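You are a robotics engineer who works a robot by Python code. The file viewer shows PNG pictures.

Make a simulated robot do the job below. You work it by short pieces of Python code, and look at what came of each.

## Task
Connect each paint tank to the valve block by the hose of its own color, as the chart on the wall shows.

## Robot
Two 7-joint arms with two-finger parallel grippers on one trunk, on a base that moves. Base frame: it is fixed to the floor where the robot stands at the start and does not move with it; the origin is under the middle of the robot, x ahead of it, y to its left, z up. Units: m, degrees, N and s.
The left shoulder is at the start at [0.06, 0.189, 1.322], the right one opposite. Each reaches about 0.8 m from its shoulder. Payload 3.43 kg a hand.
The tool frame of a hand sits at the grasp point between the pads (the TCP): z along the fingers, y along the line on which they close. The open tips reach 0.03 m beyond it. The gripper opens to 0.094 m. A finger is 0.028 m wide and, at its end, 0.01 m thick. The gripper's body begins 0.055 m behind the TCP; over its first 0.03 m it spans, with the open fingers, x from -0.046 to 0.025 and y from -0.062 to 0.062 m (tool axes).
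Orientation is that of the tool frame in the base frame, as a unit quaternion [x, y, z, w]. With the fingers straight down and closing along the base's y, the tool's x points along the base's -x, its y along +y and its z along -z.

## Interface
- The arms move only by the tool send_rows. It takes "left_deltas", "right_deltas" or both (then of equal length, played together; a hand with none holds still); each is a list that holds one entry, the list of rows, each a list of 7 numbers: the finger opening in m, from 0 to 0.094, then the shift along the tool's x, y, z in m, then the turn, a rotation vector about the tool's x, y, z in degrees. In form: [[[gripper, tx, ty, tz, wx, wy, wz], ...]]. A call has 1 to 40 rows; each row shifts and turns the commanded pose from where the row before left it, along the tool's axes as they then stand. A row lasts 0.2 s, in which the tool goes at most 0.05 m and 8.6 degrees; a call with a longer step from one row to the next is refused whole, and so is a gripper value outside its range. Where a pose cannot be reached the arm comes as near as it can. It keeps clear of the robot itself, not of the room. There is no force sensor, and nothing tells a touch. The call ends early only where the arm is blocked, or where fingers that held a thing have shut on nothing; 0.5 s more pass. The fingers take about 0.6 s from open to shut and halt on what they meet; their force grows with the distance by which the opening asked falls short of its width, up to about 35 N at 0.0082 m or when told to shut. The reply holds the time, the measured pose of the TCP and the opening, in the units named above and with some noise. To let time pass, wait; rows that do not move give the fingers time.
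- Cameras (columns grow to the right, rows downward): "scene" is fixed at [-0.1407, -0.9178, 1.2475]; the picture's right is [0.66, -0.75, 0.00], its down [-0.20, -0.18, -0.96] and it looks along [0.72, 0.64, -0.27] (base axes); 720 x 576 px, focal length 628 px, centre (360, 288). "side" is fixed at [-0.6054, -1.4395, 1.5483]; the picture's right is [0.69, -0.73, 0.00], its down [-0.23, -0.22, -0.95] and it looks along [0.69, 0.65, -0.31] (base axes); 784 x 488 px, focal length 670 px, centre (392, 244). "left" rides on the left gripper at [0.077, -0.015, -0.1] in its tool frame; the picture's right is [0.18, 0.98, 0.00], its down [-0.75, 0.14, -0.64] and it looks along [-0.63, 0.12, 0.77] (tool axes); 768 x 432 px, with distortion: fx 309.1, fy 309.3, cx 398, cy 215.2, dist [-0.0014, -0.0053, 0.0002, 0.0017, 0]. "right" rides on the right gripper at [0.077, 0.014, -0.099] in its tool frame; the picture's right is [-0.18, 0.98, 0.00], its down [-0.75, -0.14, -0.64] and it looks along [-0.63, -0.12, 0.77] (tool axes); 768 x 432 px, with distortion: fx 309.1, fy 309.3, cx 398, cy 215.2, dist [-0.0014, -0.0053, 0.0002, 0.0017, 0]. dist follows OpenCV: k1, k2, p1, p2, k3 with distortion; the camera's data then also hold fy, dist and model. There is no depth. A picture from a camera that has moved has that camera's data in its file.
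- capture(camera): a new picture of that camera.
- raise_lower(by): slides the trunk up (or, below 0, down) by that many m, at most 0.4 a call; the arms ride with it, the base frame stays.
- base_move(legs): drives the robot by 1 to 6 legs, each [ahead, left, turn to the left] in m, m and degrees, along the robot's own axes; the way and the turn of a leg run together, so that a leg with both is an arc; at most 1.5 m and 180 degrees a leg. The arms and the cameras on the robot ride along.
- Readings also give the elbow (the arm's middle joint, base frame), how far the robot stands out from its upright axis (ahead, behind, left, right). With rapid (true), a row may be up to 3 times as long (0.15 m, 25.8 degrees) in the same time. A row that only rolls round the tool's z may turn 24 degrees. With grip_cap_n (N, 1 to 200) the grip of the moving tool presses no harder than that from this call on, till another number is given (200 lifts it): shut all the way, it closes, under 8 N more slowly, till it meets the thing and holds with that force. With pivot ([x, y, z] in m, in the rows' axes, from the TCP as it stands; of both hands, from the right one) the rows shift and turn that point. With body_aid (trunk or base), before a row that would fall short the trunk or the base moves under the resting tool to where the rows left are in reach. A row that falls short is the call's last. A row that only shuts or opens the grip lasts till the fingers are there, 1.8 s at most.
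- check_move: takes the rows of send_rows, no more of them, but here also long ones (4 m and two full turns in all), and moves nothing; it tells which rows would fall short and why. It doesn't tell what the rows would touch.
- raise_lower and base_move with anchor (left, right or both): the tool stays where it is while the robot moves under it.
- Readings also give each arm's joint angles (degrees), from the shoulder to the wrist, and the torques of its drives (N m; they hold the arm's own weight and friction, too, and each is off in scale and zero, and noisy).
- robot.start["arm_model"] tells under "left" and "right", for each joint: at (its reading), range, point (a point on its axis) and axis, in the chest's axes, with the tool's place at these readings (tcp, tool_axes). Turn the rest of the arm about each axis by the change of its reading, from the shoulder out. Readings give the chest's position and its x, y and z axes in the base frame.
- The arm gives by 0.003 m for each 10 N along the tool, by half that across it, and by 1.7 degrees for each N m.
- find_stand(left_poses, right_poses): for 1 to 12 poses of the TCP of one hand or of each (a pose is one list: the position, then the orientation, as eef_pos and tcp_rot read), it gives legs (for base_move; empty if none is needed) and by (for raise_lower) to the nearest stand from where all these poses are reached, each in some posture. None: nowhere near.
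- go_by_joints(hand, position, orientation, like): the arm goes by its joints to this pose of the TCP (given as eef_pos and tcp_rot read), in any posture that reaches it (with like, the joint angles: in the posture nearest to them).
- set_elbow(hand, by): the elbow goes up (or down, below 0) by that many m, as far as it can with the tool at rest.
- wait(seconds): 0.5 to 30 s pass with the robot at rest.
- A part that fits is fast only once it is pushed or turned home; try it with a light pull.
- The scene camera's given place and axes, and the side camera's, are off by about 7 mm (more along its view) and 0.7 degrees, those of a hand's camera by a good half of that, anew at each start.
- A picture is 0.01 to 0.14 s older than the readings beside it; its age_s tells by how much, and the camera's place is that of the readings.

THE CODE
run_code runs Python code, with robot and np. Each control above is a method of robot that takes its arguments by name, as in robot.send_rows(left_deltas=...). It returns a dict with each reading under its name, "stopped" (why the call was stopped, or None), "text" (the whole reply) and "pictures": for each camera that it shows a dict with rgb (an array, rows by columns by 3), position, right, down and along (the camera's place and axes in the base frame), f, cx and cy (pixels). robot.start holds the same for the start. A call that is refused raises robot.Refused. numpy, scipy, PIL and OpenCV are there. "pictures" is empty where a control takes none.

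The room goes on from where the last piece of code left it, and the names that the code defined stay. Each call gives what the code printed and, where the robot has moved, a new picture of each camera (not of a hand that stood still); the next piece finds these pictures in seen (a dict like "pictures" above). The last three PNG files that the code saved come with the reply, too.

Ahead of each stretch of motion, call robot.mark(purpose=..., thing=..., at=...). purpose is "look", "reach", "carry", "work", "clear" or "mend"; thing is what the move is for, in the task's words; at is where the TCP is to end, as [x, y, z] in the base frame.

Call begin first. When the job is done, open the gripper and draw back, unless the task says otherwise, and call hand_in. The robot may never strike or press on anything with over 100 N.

Request:
begin()

```text
The code runs in /workdir/runs/start0.
time: 0.0
left_eef_pos: [0.4071, 0.2755, 1.1489]
left_tcp_rot: [-0.001, 1.0, 0.0, 0.0]
left_opening: 0.094
left_joint angles: [14.3, 19.0, 23.5, 105.5, 0.0, 32.0, -14.3]
left_joint torques: [-1.86, -13.15, -8.64, -3.56, -0.08, 0.22, -0.05]
left_elbow: [0.2406, 0.2326, 1.5651]
right_eef_pos: [0.1736, -0.5295, 1.2261]
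right_tcp_rot: [0.0, 1.0, -0.001, 0.0]
right_opening: 0.0939
right_joint angles: [71.6, 17.1, 8.0, 111.2, 0.0, 43.8, -71.6]
right_joint torques: [-0.52, -7.82, -6.78, -5.81, -0.02, -0.11, -0.04]
right_elbow: [0.1079, -0.3283, 1.6016]
trunk travel left (down, up): [-0.894, 0.096]
robot x, y, heading: [0.0008, -0.0003, -0.3]
stands out: [0.457, 0.23, 0.338, 0.591]
chest position: [0.0009, -0.0015, 1.3214]
chest axes: [[1.0, 0.0, -0.0008], [0.0, 1.0, 0.0007], [0.0008, -0.0007, 1.0]]
at 0 s; pictures: scene, right, left, side
```

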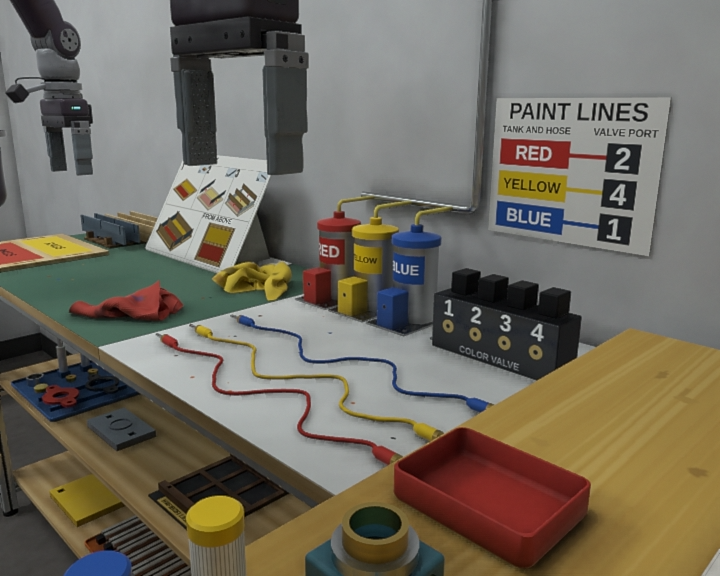

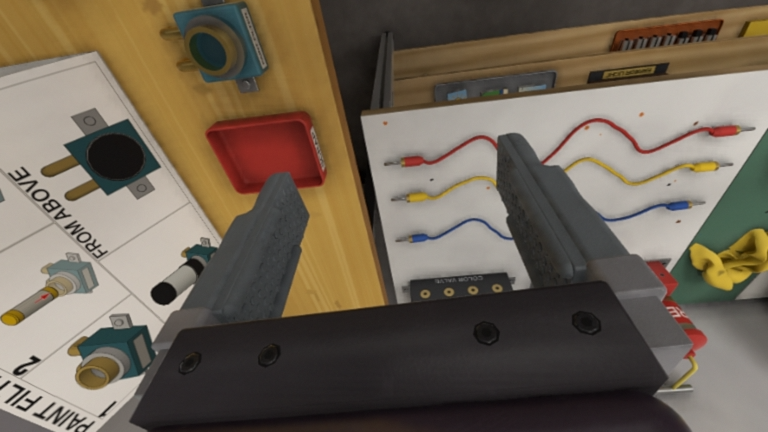

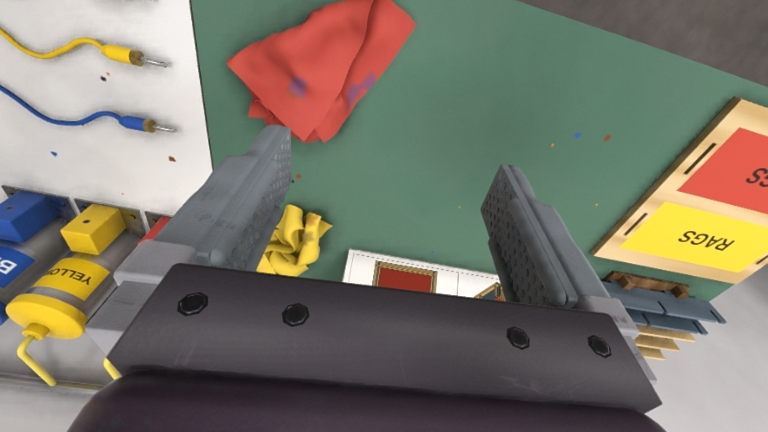

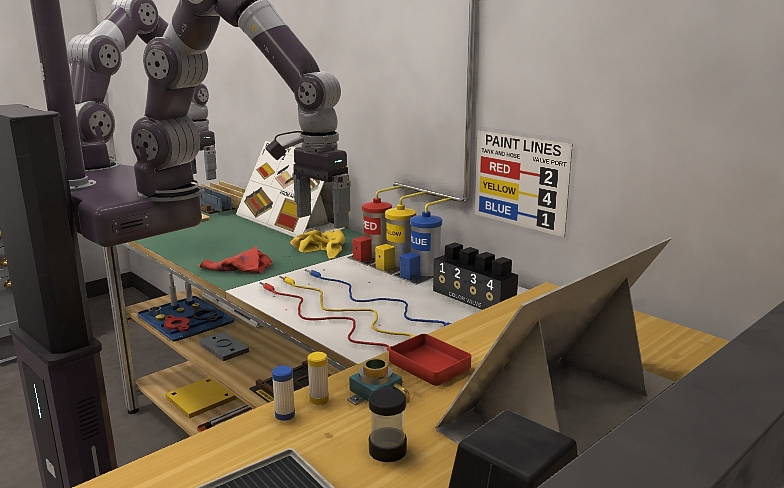

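```python
import numpy as np, cv2, json
from PIL import Image
from scipy.spatial.transform import Rotation as R
S=robot.start
print(S.keys())
for k,v in S['pictures'].items():
    print(k,{a:(b if a!='rgb' else b.shape) for a,b in v.items()})
print(json.dumps(S['arm_model'],default=lambda x:np.array(x).tolist()))
def crop(p,box,s,name,grid=0):
    im=Image.fromarray(p['rgb'] if isinstance(p,dict) else p).crop(box)
    im=im.resize((im.width*s,im.height*s),Image.BICUBIC)
    im.save(name)
P0=S['pictures']
crop(P0['scene'],(290,180,600,400),4,'a.png')
crop(P0['scene'],(140,290,510,490),4,'b.png')
crop(P0['right'],(360,80,768,330),3,'c.png')
```

```text
dict_keys(['stopped', 'text', 'time', 'left_eef_pos', 'left_tcp_rot', 'left_opening', 'left_joint angles', 'left_joint torques', 'left_elbow', 'right_eef_pos', 'right_tcp_rot', 'right_opening', 'right_joint angles', 'right_joint torques', 'right_elbow', 'trunk travel left (down, up)', 'robot x, y, heading', 'stands out', 'chest position', 'chest axes', 'pictures', 'arm_model'])
scene {'position': array([-0.1407, -0.9178,  1.2475]), 'right': array([ 0.664 , -0.7477,  0.    ]), 'down': array([-0.2022, -0.1795, -0.9627]), 'along': array([ 0.7199,  0.6392, -0.2704]), 'f': 627.5, 'cx': 360.0, 'cy': 288.0, 'age_s': 0.045, 'rgb': (576, 720, 3)}
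right {'position': array([ 0.0966, -0.5149,  1.3274]), 'right': array([0.184 , 0.9829, 0.0012]), 'down': array([ 0.7536, -0.1419,  0.6418]), 'along': array([ 0.631 , -0.1172, -0.7668]), 'f': 309.1, 'cx': 398.0, 'cy': 215.2, 'fy': 309.3, 'dist': array([-0.0014, -0.0053,  0.0002,  0.0017,  0.    ]), 'model': 'radial', 'age_s': 0.021, 'rgb': (432, 768, 3)}
left {'position': array([0.3307, 0.2615, 1.2484]), 'right': array([-1.823e-01,  9.832e-01,  8.000e-04]), 'down': array([0.7544, 0.1393, 0.6414]), 'along': array([ 0.6306,  0.1176, -0.7672]), 'f': 309.1, 'cx': 398.0, 'cy': 215.2, 'fy': 309.3, 'dist': array([-0.0014, -0.0053,  0.0002,  0.0017,  0.    ]), 'model': 'radial', 'age_s': 0.017, 'rgb': (432, 768, 3)}
side {'position': array([-0.6054, -1.4395,  1.5483]), 'right': array([ 0.6867, -0.7269,  0.    ]), 'down': array([-0.2287, -0.2161, -0.9492]), 'along': array([ 0.69  ,  0.6518, -0.3147]), 'f': 670.4, 'cx': 392.0, 'cy': 244.0, 'age_s': 0.031, 'rgb': (488, 784, 3)}
{"left": {"at": [14.32, 19.0, 23.52, 105.48, 0.0, 32.0, -14.33], "range": [[-129.0, 129.0], [-18.0, 155.0], [-26.0, 95.0], [2.0, 147.0], [-164.0, 164.0], [-115.0, 55.0], [-172.0, 172.0]], "point": [[0.059, 0.1897, -0.0997], [0.0589, 0.1897, 0.0003], [0.1088, 0.2026, 0.1505], [0.2375, 0.2355, 0.2441], [0.3105, 0.2541, 0.1892], [0.405, 0.2781, 0.0332], [0.4051, 0.2781, -0.0368]], "axis": [[-0.0008, 0.0007, 1.0], [-0.2474, 0.9689, -0.0009], [-0.2474, 0.9689, -0.0009], [-0.2474, 0.9689, -0.0009], [-0.5142, -0.1305, 0.8477], [-0.2474, 0.9689, -0.0008], [-0.0008, 0.0007, 1.0]], "slides": [false, false, false, false, false, false, false], "tcp": [0.4052, 0.278, -0.1718], "tool_axes": [[-1.0, 0.0001, -0.0008], [0.0001, 1.0, -0.0007], [0.0008, -0.0007, -1.0]]}, "right": {"at": [71.62, 17.05, 7.96, 111.21, -0.01, 43.78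, -71.61], "range": [[-129.0, 129.0], [-18.0, 155.0], [-26.0, 95.0], [2.0, 147.0], [-164.0, 164.0], [-115.0, 55.0], [-172.0, 172.0]], "point": [[0.059, -0.188, -0.0994], [0.0589, -0.1879, 0.0006], [0.0735, -0.232, 0.1524], [0.1044, -0.3254, 0.2817], [0.1312, -0.4061, 0.2433], [0.1715, -0.5269, 0.1106], [0.1715, -0.527, 0.0406]], "axis": [[0.0008, -0.0007, -1.0], [0.949, 0.3154, 0.0006], [0.949, 0.3154, 0.0006], [0.949, 0.3154, 0.0006], [0.2188, -0.657, -0.7214], [0.9489, 0.3154, 0.0005], [0.0008, -0.0007, -1.0]], "slides": [false, false, false, false, false, false, false], "tcp": [0.1716, -0.5271, -0.0944], "tool_axes": [[-1.0, 0.0, -0.0008], [0.0, 1.0, -0.0007], [0.0008, -0.0007, -1.0]]}}
at 0 s; pictures: a.png, b.png, c.png
```

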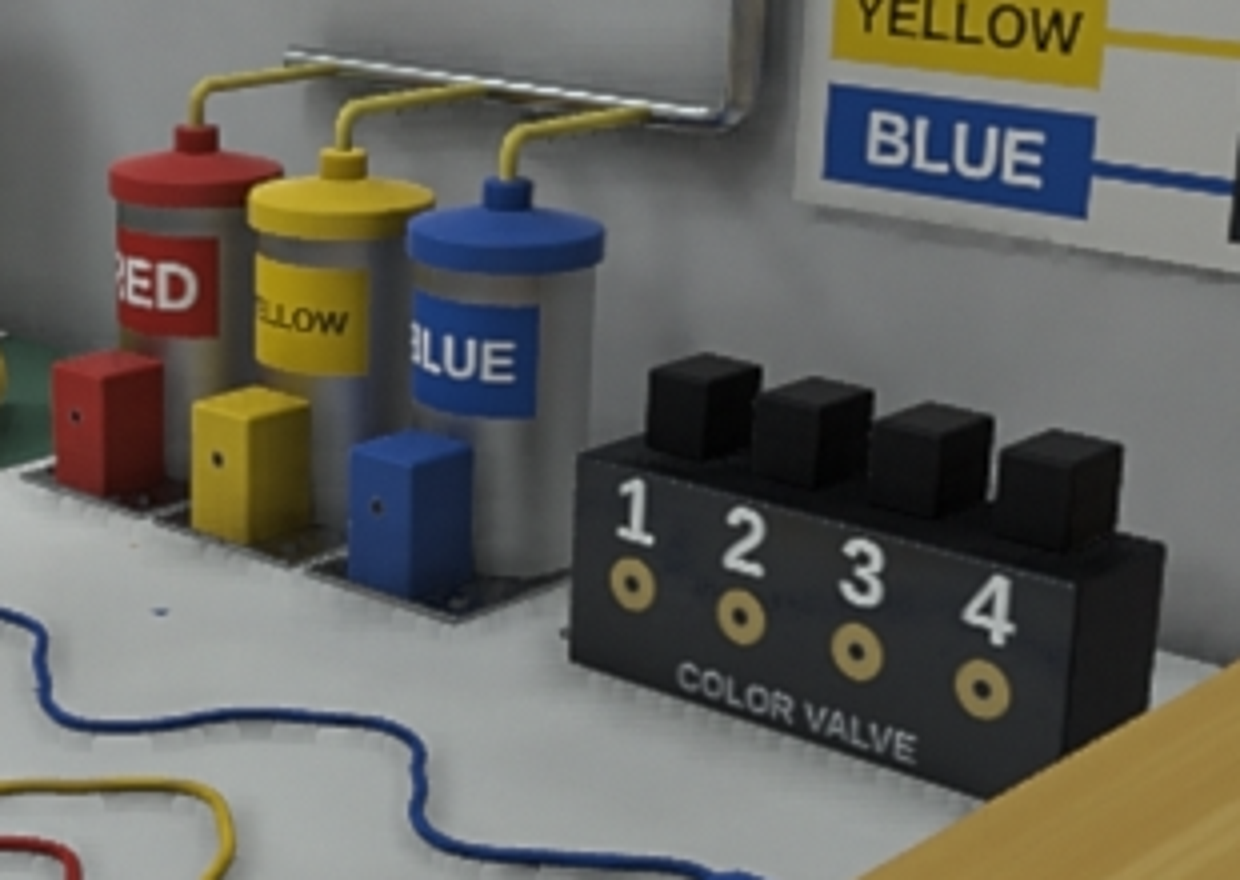

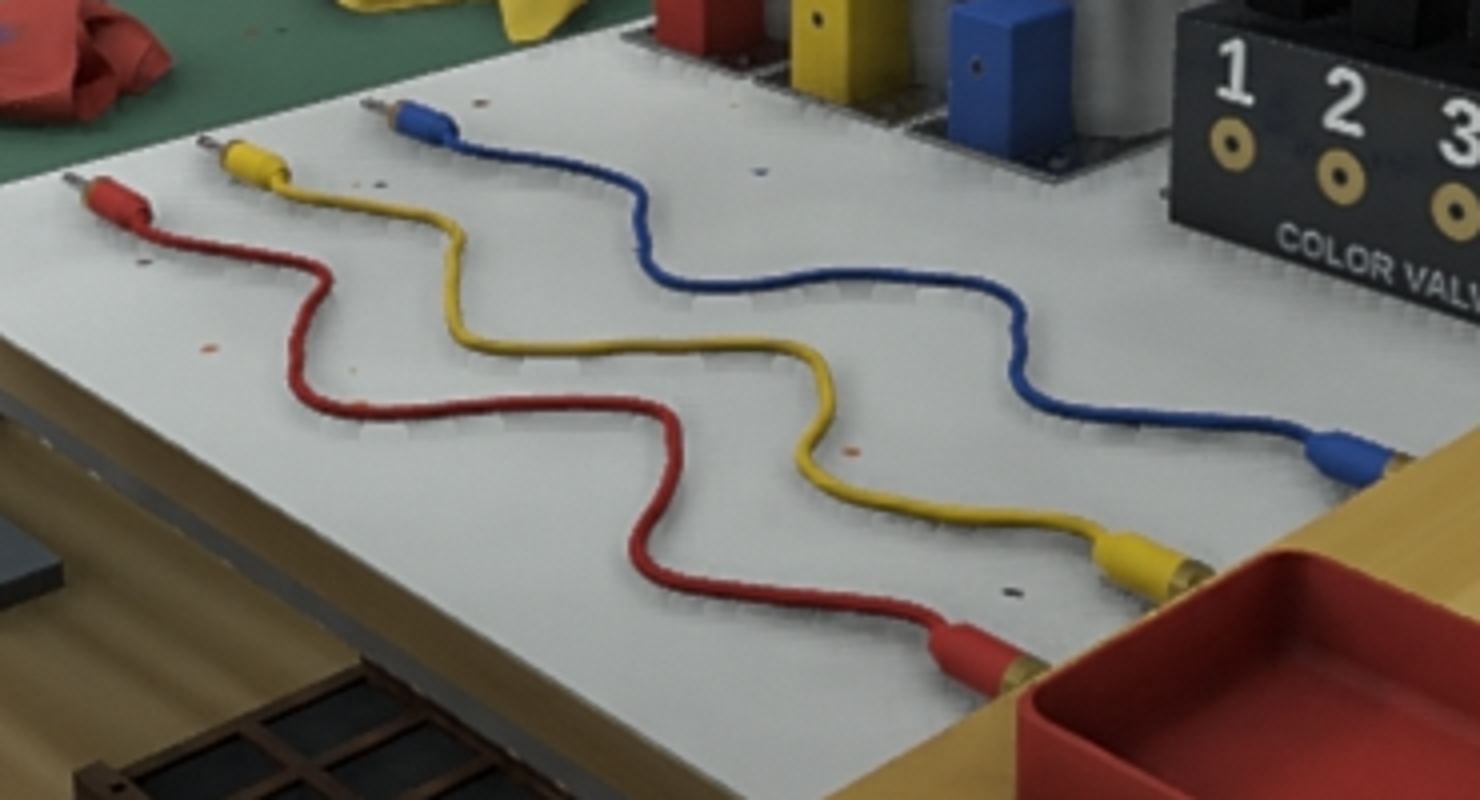

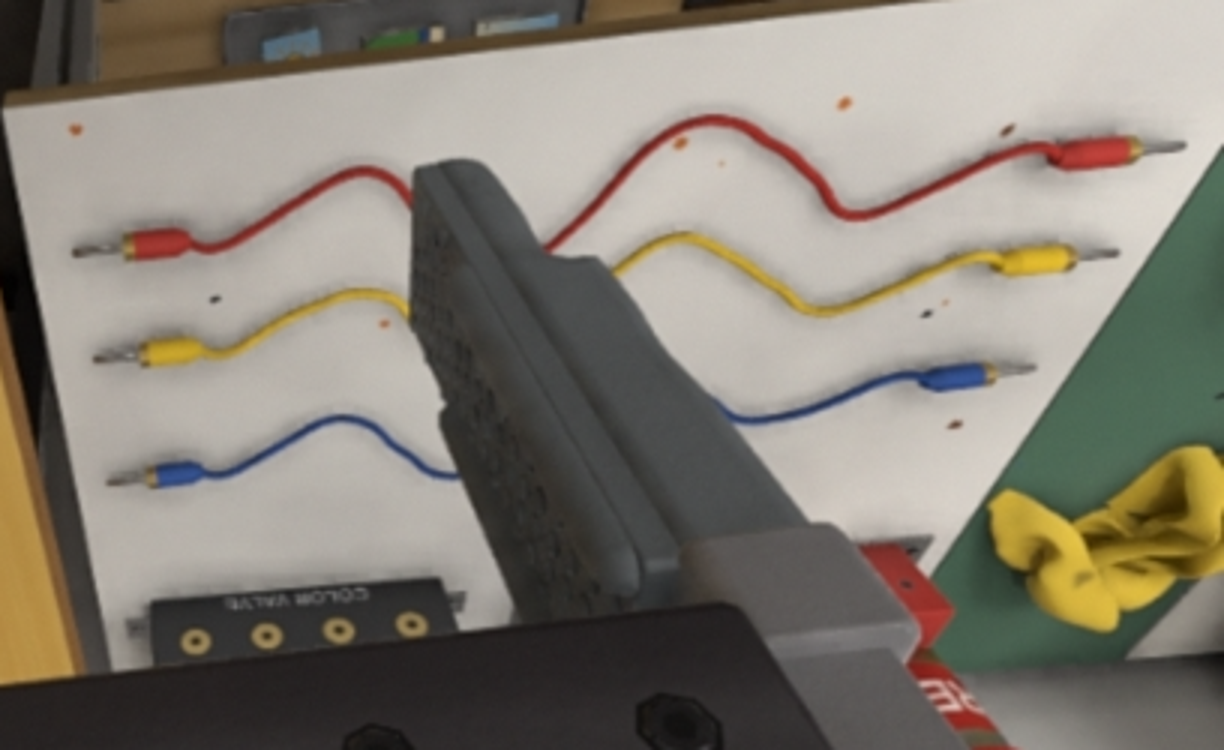

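```python
from PIL import ImageDraw
def Kd(p):
    K=np.array([[p['f'],0,p['cx']],[0,p.get('fy',p['f']),p['cy']],[0,0,1.]])
    return K,np.array(p.get('dist',np.zeros(5)),float)
def Rc(p):
    M=np.stack([p['right'],p['down'],p['along']],1).astype(float)
    u,_,vt=np.linalg.svd(M); return u@vt
def ray(p,u,v):
    K,d=Kd(p)
    x=cv2.undistortPoints(np.array([[[u,v]]],float),K,d)[0,0]
    r=Rc(p)@np.array([x[0],x[1],1.]); return np.array(p['position'],float),r/np.linalg.norm(r)
def proj(p,X):
    K,d=Kd(p); X=np.atleast_2d(X).astype(float)
    Xc=(X-p['position'])@Rc(p)
    return cv2.projectPoints(Xc,np.zeros(3),np.zeros(3),K,d)[0][:,0].squeeze()
def tri(obs):
    A=np.zeros((3,3));b=np.zeros(3)
    for p,u,v in obs:
        o,r=ray(p,u,v);M=np.eye(3)-np.outer(r,r);A+=M;b+=M@o
    X=np.linalg.solve(A,b)
    return X,[np.round(proj(p,X)-[u,v],1) for p,u,v in obs]
def onz(p,u,v,z):
    o,r=ray(p,u,v);return o+r*(z-o[2])/r[2]
def crop(p,box,s,name,step=10,marks=None,gain=1.0):
    a=p['rgb'] if isinstance(p,dict) else p
    if gain!=1.0: a=np.clip(255*(a/255.)**(1/gain),0,255).astype(np.uint8)
    im=Image.fromarray(a).crop(box)
    im=im.resize((im.width*s,im.height*s),Image.BICUBIC)
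    d=ImageDraw.Draw(im)
    if step:
        for x in range((box[0]//step+1)*step,box[2],step):
            X=(x-box[0]+.5)*s; d.line([X,0,X,8],fill=(0,255,0)); d.text((X-8,9),str(x),fill=(0,255,0))
        for y in range((box[1]//step+1)*step,box[3],step):
            Y=(y-box[1]+.5)*s; d.line([0,Y,8,Y],fill=(0,255,0)); d.text((10,Y-5),str(y),fill=(0,255,0))
    if marks is not None:
        for m in np.atleast_2d(marks):
            X=(m[0]-box[0]+.5)*s;Y=(m[1]-box[1]+.5)*s
            d.line([X-6,Y,X+6,Y],fill=(255,0,255));d.line([X,Y-6,X,Y+6],fill=(255,0,255))
    if name: im.save(name)
    return im
def uv(box,s,X,Y): return (box[0]+X/s-.5, box[1]+Y/s-.5)
crop(P0['side'],(240,190,530,370),5,'a.png')
crop(P0['left'],(0,0,260,300),4,'b.png')
```

```text
at 0 s; pictures: a.png, b.png
```

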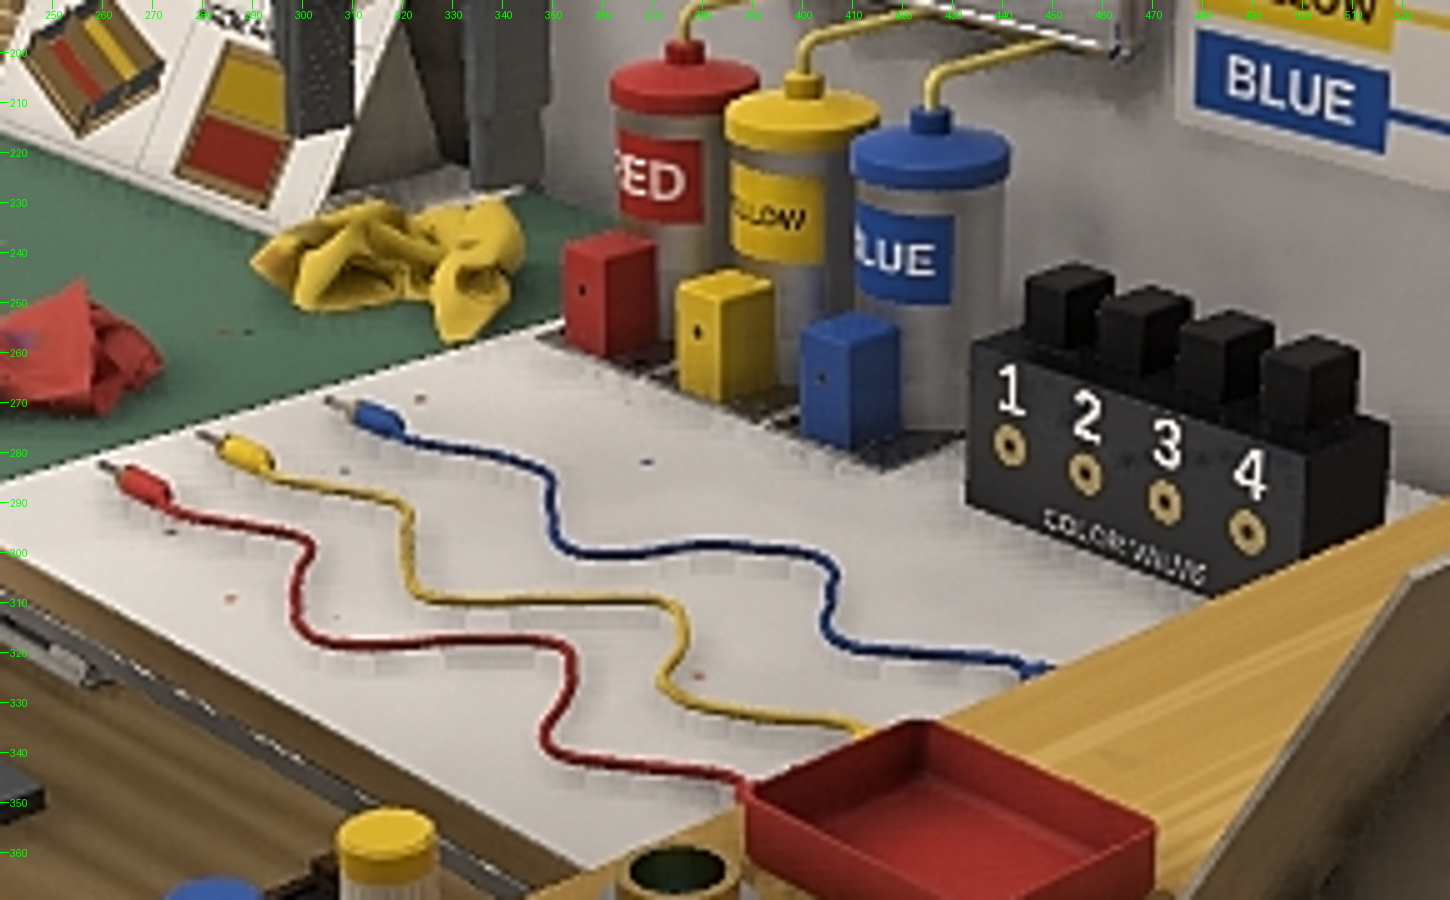

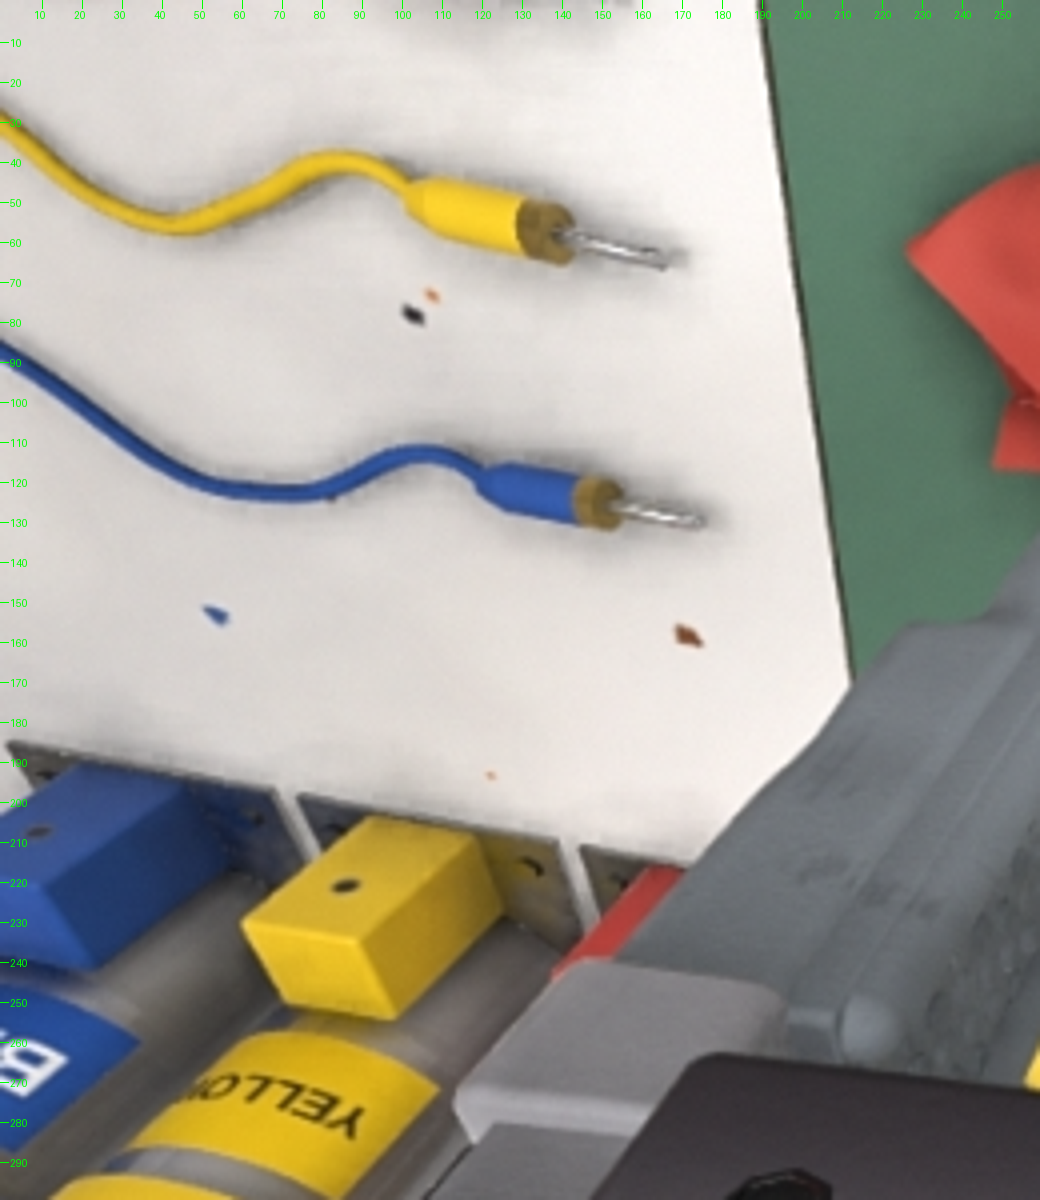

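```python
from scipy.optimize import least_squares
O={}
def add(cam,box,s,d):
    for k,(X,Y) in d.items(): O.setdefault(k,[]).append((cam,)+uv(box,s,X,Y))
add('scene',(290,180),4,dict(hr=(76,416),hy=(218,459),hb=(377,506),p1=(632,584),p2=(740,616),p3=(857,652),p4=(983,689)))
add('scene',(140,290),4,dict(rL=(67,177),yL=(200,141),bL=(364,103),s1=(481,103),s2=(380,184),s3=(209,348),s4=(144,262),s5=(851,452),s6=(1012,593),s7=(760,172)))
add('right',(360,80),3,dict(rL=(1185,146),yL=(1118,253),bL=(1035,368),s1=(955,425),s2=(926,314),s3=(845,103),s4=(1007,130),s5=(384,324),s6=(215,299),p1=(411,625),p2=(339,630),p3=(267,636),p4=(196,641),hr=(906,584)))
add('side',(240,190),5,dict(rL=(100,464),yL=(197,434),bL=(326,400),s1=(420,399),s2=(345,470),s3=(231,598),s4=(171,531),s5=(698,676),s7=(647,462),hr=(582,290),hy=(698,332),hb=(822,377),p1=(1010,445),p2=(1085,473),p3=(1164,502),p4=(1247,532)))
add('left',(0,0),4,dict(yL=(668,262),bL=(706,520),s2=(413,314),s1=(688,635),s7=(216,615),hy=(345,886),hb=(38,832)))
cams=['scene','side','left','right']; names=list(O)
def adj(p,x):
    q=dict(p); M=R.from_rotvec(x[3:6]).as_matrix()@Rc(p)
    q['position']=np.array(p['position'])+x[:3]; q['right'],q['down'],q['along']=M.T; return q
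X0=np.array([tri([(P0[c],u,v) for c,u,v in O[k]])[0] for k in names])
def res(x):
    C={c:adj(P0[c],x[6*i:6*i+6]) for i,c in enumerate(cams)}
    X=x[24:].reshape(-1,3); r=[]
    for k,Xk in zip(names,X):
        for c,u,v in O[k]: r+=list((proj(C[c],Xk)-[u,v])/0.5)
    for i,c in enumerate(cams):
        f=1 if i<2 else .55
        r+=list(x[6*i:6*i+3]/(.005*f))+list(x[6*i+3:6*i+6]/(np.radians(.5)*f))
    return np.array(r)
sol=least_squares(res,np.r_[np.zeros(24),X0.ravel()])
print(sol.cost)
for i,c in enumerate(cams): print(c,np.round(sol.x[6*i:6*i+3]*1000,1),np.round(np.degrees(sol.x[6*i+3:6*i+6]),2))
W={k:X for k,X in zip(names,sol.x[24:].reshape(-1,3))}
for k,x0 in zip(names,X0): print(k,np.round(W[k],4),np.round(x0,4))
C0={c:adj(P0[c],sol.x[6*i:6*i+6]) for i,c in enumerate(cams)}
```

```text
8.240862445418294
scene [  1.3 -10.1  -0.2] [-0.73 -0.02 -0.53]
side [1.7 1.9 1. ] [-0.07 -0.   -0.14]
left [-0.1 -0.4  0.4] [-0.04  0.   -0.04]
right [-0.8  2.8 -0.6] [ 0.34 -0.03  0.08]
hr [ 0.7179 -0.0459  0.9006] [ 0.6597 -0.091   0.9321]
hy [ 0.7137 -0.1481  0.9   ] [ 0.7051 -0.138   0.9064]
hb [ 0.7064 -0.2521  0.9003] [ 0.6993 -0.2411  0.9056]
p1 [ 0.6964 -0.396   0.9006] [ 0.6669 -0.4042  0.9171]
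p2 [ 0.693  -0.4493  0.9005] [ 0.6664 -0.4543  0.9153]
p3 [ 0.69   -0.5029  0.9002] [ 0.6657 -0.5054  0.9138]
p4 [ 0.6864 -0.5567  0.9004] [ 0.6647 -0.5569  0.9125]
rL [0.408  0.0186 0.8605] [ 0.3802 -0.0143  0.8849]
yL [0.4728 0.0128 0.8621] [0.4671 0.0156 0.8669]
bL [0.5565 0.0019 0.8618] [0.5502 0.0045 0.8671]
s1 [ 0.6089 -0.0216  0.854 ] [ 0.6017 -0.0189  0.8595]
s2 [ 0.5057 -0.0753  0.8538] [ 0.5001 -0.0722  0.8587]
s3 [ 0.3531 -0.167   0.8535] [ 0.3337 -0.1842  0.8724]
s4 [ 0.3846 -0.0759  0.8539] [ 0.3609 -0.1005  0.8759]
s5 [ 0.4497 -0.4055  0.8546] [ 0.4311 -0.4117  0.87  ]
s6 [ 0.4117 -0.506   0.8547] [ 0.3873 -0.5087  0.881 ]
s7 [ 0.63   -0.1895  0.8546] [ 0.623  -0.1788  0.8606]
at 0 s; pictures: none, as the robot has not moved
```

```python
zt=0.854
def rc(X,Y,z=0.862): return np.round(onz(C0['right'],*uv((360,80),3,X,Y),z),4)
for n,pts in dict(redR=[(74,252),(125,246),(135,245),(190,243),(200,246)],yelR=[(95,358),(140,353),(200,350),(212,353)],bluR=[(108,481),(150,476),(198,473),(208,474)],redL=[(1185,146),(1140,150),(1062,156),(1050,155)],yelL=[(1118,253),(1076,258),(1005,263),(995,262)],bluL=[(1035,368),(995,374),(930,379),(920,378)]).items():
    print(n,[rc(*p) for p in pts])
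def lc(X,Y,z=0.862): return np.round(onz(C0['left'],*uv((0,0),4,X,Y),z),4)
print('yelL',[lc(*p) for p in [(668,262),(553,235),(532,229),(440,208),(408,198),(480,186),(466,243)]])
print('bluL',[lc(*p) for p in [(706,520),(606,505),(585,499),(512,486),(478,480),(545,468),(535,518)]])
print('table corners',rc(5,107,zt),rc(110,670,zt),rc(940,0,zt))
print('valve base', rc(150,602,zt),rc(440,579,zt))
# bench edge
for a,b in [((629,329),None)]:
    pass
X,e=tri([(C0['scene'],629,329),(C0['side'],546,283)]);print('bench corner',X,e)
X,e=tri([(C0['scene'],464,428),(C0['side'],424,334),(C0['right'],324,183)]);print('tray corner',X,e)
for z in (0.9,0.95,1.0):
    print(z,onz(C0['right'],311,0,z),onz(C0['right'],387,303,z),onz(C0['scene'],629,329,z),onz(C0['scene'],330,497,z))
# scene hose outlines
def sc(X,Y,z=0.858): return onz(C0['scene'],*uv((140,290),4,X,Y),z)
H=dict(red=[(140,228),(170,243),(250,255),(315,265),(325,285),(300,340),(297,380),(325,405),(380,412),(500,405),(600,402),(660,410),(675,440),(665,495),(637,545),(655,575),(720,590),(830,600),(910,610),(940,630)],
 yel=[(278,185),(300,196),(380,207),(440,220),(458,240),(452,300),(460,335),(490,347),(600,348),(780,344),(815,358),(828,400),(803,455),(830,485),(900,508),(1000,519),(1070,522),(1098,540)],
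 blu=[(448,142),(470,152),(560,162),(625,180),(640,200),(645,260),(675,283),(740,286),(850,274),(980,284),(1015,305),(1018,375),(1045,403),(1120,415),(1280,428),(1310,440)])
for k,v in H.items():
    p=np.array([sc(*a) for a in v]); print(k,np.linalg.norm(np.diff(p,axis=0),axis=1).sum()); print(np.round(p[:,:2],3).tolist())
crop(P0['left'],(90,30,190,140),10,'a.png')
crop(P0['right'],(375,145,445,255),10,'b.png')
```

```text
redR [array([ 0.3601, -0.582 ,  0.862 ]), array([ 0.3618, -0.5526,  0.862 ]), array([ 0.3622, -0.5469,  0.862 ]), array([ 0.3668, -0.5159,  0.862 ]), array([ 0.3698, -0.5106,  0.862 ])]
yelR [array([ 0.4367, -0.5851,  0.862 ]), array([ 0.4382, -0.5568,  0.862 ]), array([ 0.4429, -0.5197,  0.862 ]), array([ 0.4466, -0.5127,  0.862 ])]
bluR [array([ 0.5437, -0.5972,  0.862 ]), array([ 0.5445, -0.5676,  0.862 ]), array([ 0.5479, -0.5344,  0.862 ]), array([ 0.5502, -0.5277,  0.862 ])]
redL [array([0.4068, 0.0169, 0.862 ]), array([ 0.4049, -0.0066,  0.862 ]), array([ 0.401 , -0.0474,  0.862 ]), array([ 0.3992, -0.0542,  0.862 ])]
yelL [array([0.4733, 0.0132, 0.862 ]), array([ 0.4724, -0.01  ,  0.862 ]), array([ 0.4684, -0.0502,  0.862 ]), array([ 0.4666, -0.0563,  0.862 ])]
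bluL [array([0.5569, 0.0019, 0.862 ]), array([ 0.5574, -0.0217,  0.862 ]), array([ 0.5539, -0.0619,  0.862 ]), array([ 0.5517, -0.0686,  0.862 ])]
yelL [array([0.4731, 0.0125, 0.862 ]), array([ 0.4712, -0.0185,  0.862 ]), array([ 0.4705, -0.0241,  0.862 ]), array([ 0.4691, -0.0485,  0.862 ]), array([ 0.4678, -0.0567,  0.862 ]), array([ 0.461 , -0.0349,  0.862 ]), array([ 0.4778, -0.0446,  0.862 ])]
bluL [array([0.556 , 0.0022, 0.862 ]), array([ 0.5564, -0.0293,  0.862 ]), array([ 0.5554, -0.0355,  0.862 ]), array([ 0.5548, -0.0579,  0.862 ]), array([ 0.5546, -0.0683,  0.862 ]), array([ 0.5463, -0.045 ,  0.862 ]), array([ 0.5654, -0.0543,  0.862 ])]
table corners [ 0.2731 -0.6004  0.854 ] [ 0.7773 -0.6402  0.854 ] [ 0.3054 -0.137   0.854 ]
valve base [ 0.6915 -0.5911  0.854 ] [ 0.7068 -0.3621  0.854 ]
bench corner [ 0.79073826 -0.65337194  0.9316581 ] [array([0.1, 0.4]), array([-0. , -0.2])]
tray corner [ 0.31955754 -0.65821019  0.96055662] [array([-1.1,  0.9]), array([ 0.3, -0.2]), array([-0.2,  0.4])]
0.9 [ 0.11460994 -0.61352541  0.9       ] [ 0.70751801 -0.64912081  0.9       ] [ 0.88570529 -0.62517057  0.9       ] [ 0.22416289 -0.57867125  0.9       ]
0.95 [ 0.11241096 -0.60163661  0.95      ] [ 0.63585302 -0.6330616   0.95      ] [ 0.73813512 -0.66874909  0.95      ] [ 0.17183016 -0.62894394  0.95      ]
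1.0 [ 0.11021198 -0.58974782  1.        ] [ 0.56418804 -0.61700239  1.        ] [ 0.59056494 -0.71232761  1.        ] [ 0.11949744 -0.67921663  1.        ]
red 0.5643148190921754
[[0.399, -0.052], [0.398, -0.075], [0.412, -0.11], [0.423, -0.139], [0.414, -0.158], [0.375, -0.195], [0.353, -0.223], [0.347, -0.247], [0.356, -0.266], [0.388, -0.293], [0.414, -0.317], [0.424, -0.338], [0.411, -0.359], [0.38, -0.385], [0.351, -0.403], [0.341, -0.421], [0.348, -0.442], [0.366, -0.471], [0.378, -0.493], [0.375, -0.507]]
yel 0.5572621680833615
[[0.468, -0.052], [0.467, -0.07], [0.482, -0.106], [0.489, -0.137], [0.48, -0.16], [0.438, -0.207], [0.418, -0.235], [0.419, -0.252], [0.446, -0.283], [0.493, -0.33], [0.493, -0.349], [0.47, -0.376], [0.432, -0.399], [0.422, -0.421], [0.425, -0.448], [0.441, -0.477], [0.455, -0.495], [0.451, -0.509]]
blu 0.5581598022479407
[[0.555, -0.062], [0.553, -0.08], [0.572, -0.12], [0.575, -0.159], [0.563, -0.182], [0.517, -0.233], [0.508, -0.259], [0.523, -0.28], [0.562, -0.304], [0.589, -0.349], [0.582, -0.373], [0.532, -0.414], [0.52, -0.435], [0.53, -0.461], [0.559, -0.509], [0.558, -0.522]]
at 0 s; pictures: a.png, b.png
```

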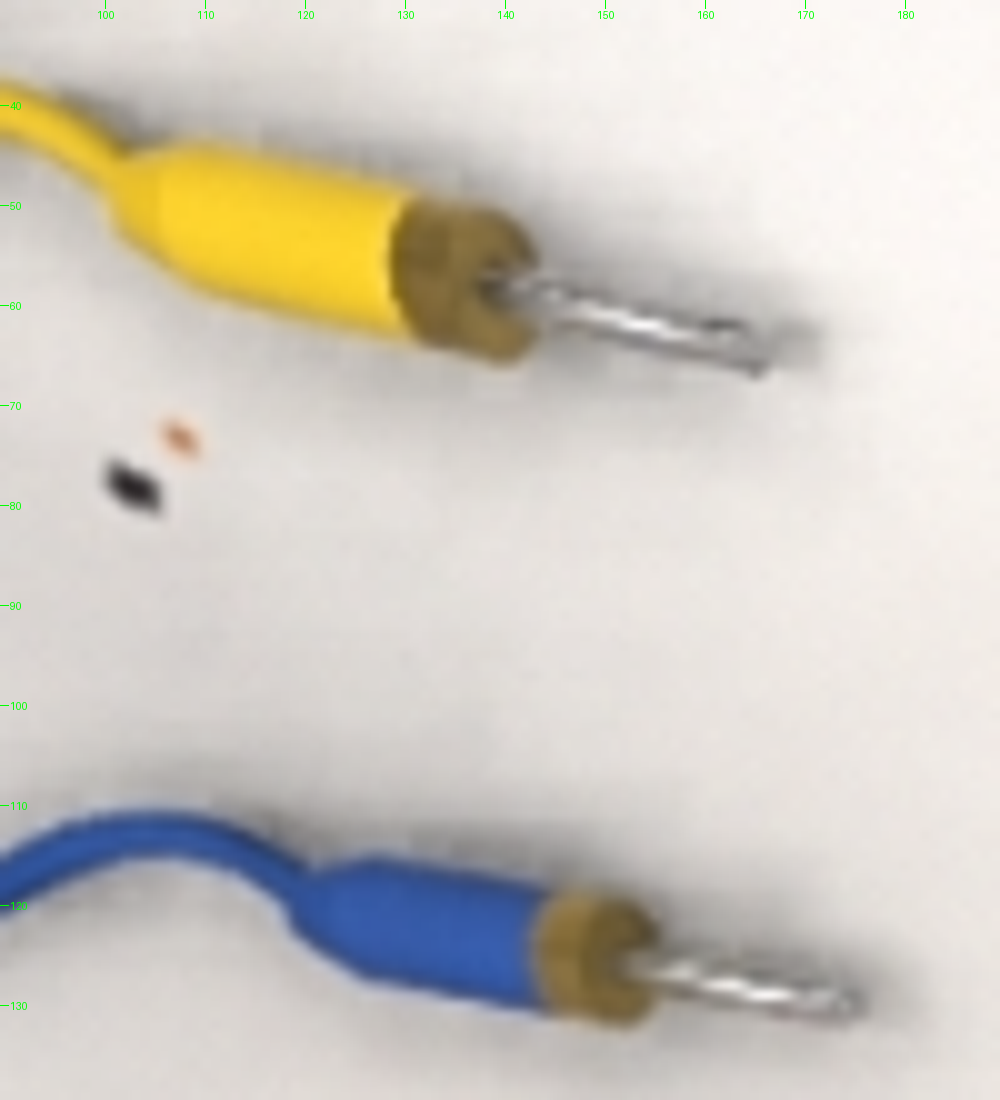

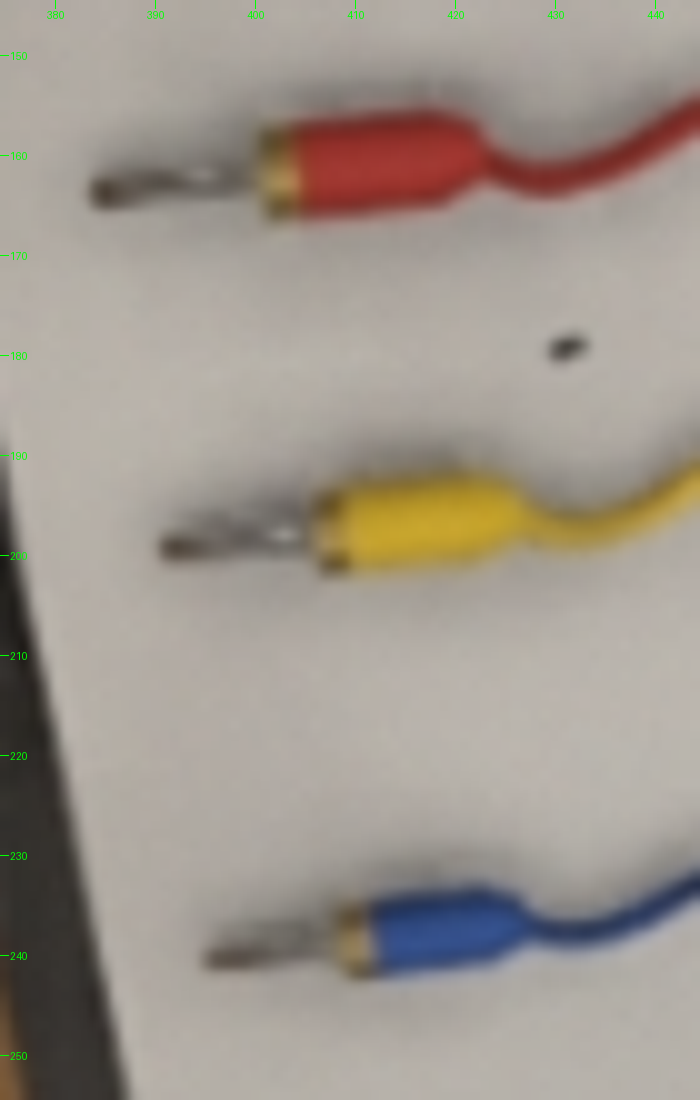

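```python
for z in (0.0,0.15,0.3):
    print(z,[np.round(onz(C0['right'],u,0,z)[:2],3).tolist() for u in (330,400,500,600,700,767)])
crop(P0['right'],(300,0,768,130),3,'a.png',step=20,gain=1.8)
crop(P0['side'],(0,250,300,488),4,'b.png',step=20,gain=1.8)
crop(P0['scene'],(0,0,340,200),4,'c.png',step=20,gain=1.5)
yaw0=np.degrees(np.arctan2(-(W['hr'][0]-W['p4'][0]),W['hr'][1]-W['p4'][1])); print(yaw0)
def Rt(yaw,tilt):
    # plug points along heading yaw; fingers lean forward by tilt
    return R.from_euler('z',yaw,degrees=True)*R.from_euler('y',-tilt,degrees=True)*R.from_quat([0,1,0,0])
def dirv(yaw): return np.array([np.cos(np.radians(yaw)),np.sin(np.radians(yaw)),0])
TILT=20
print(Rt(0,TILT).as_matrix())
def pose_for(center,yaw,tilt=TILT,zoff=0.027):
    r=Rt(yaw,tilt); return list(np.array(center)-r.apply([0,0,zoff]))+list(r.as_quat())
Lp=[pose_for([0.555,-0.047,0.863],88),pose_for([0.403,-0.032,0.863],84)]+[pose_for(W[k]-0.015*dirv(yaw0),yaw0) for k in ('hr','hy','hb')]
Rp=[pose_for([0.546,-0.55,0.863],-94),pose_for([0.364,-0.535,0.863],-96)]+[pose_for(W[k]-0.015*dirv(yaw0),yaw0) for k in ('p1','p2','p4')]
print(robot.find_stand(left_poses=Lp,right_poses=Rp))
print(robot.find_stand(right_poses=Rp+Lp))
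print(robot.find_stand(right_poses=Rp))
```

```text
0.0 [[0.167, -0.761], [0.213, -0.518], [0.278, -0.169], [0.342, 0.181], [0.404, 0.537], [0.444, 0.783]]
0.15 [[0.159, -0.733], [0.2, -0.517], [0.258, -0.208], [0.314, 0.103], [0.369, 0.419], [0.405, 0.636]]
0.3 [[0.151, -0.705], [0.186, -0.517], [0.237, -0.247], [0.287, 0.025], [0.335, 0.3], [0.365, 0.49]]
-3.5291427891116878
[[-0.93969262  0.          0.34202014]
 [ 0.          1.          0.        ]
 [-0.34202014  0.         -0.93969262]]
{'stopped': None, 'text': 'legs: [[0.075, -0.3, 0.0]]\nby: -0.2', 'legs': [[0.075, -0.3, 0.0]], 'by': -0.2, 'pictures': {}}
{'stopped': None, 'text': 'legs: [[0.075, 0.0, 0.0], [0.0, 0.0, 15.0]]\nby: -0.2', 'legs': [[0.075, 0.0, 0.0], [0.0, 0.0, 15.0]], 'by': -0.2, 'pictures': {}}
{'stopped': None, 'text': 'legs: [[0.075, -0.225, 0.0]]\nby: -0.2', 'legs': [[0.075, -0.225, 0.0]], 'by': -0.2, 'pictures': {}}
at 0 s; pictures: scene, side, a.png, b.png, c.png
```

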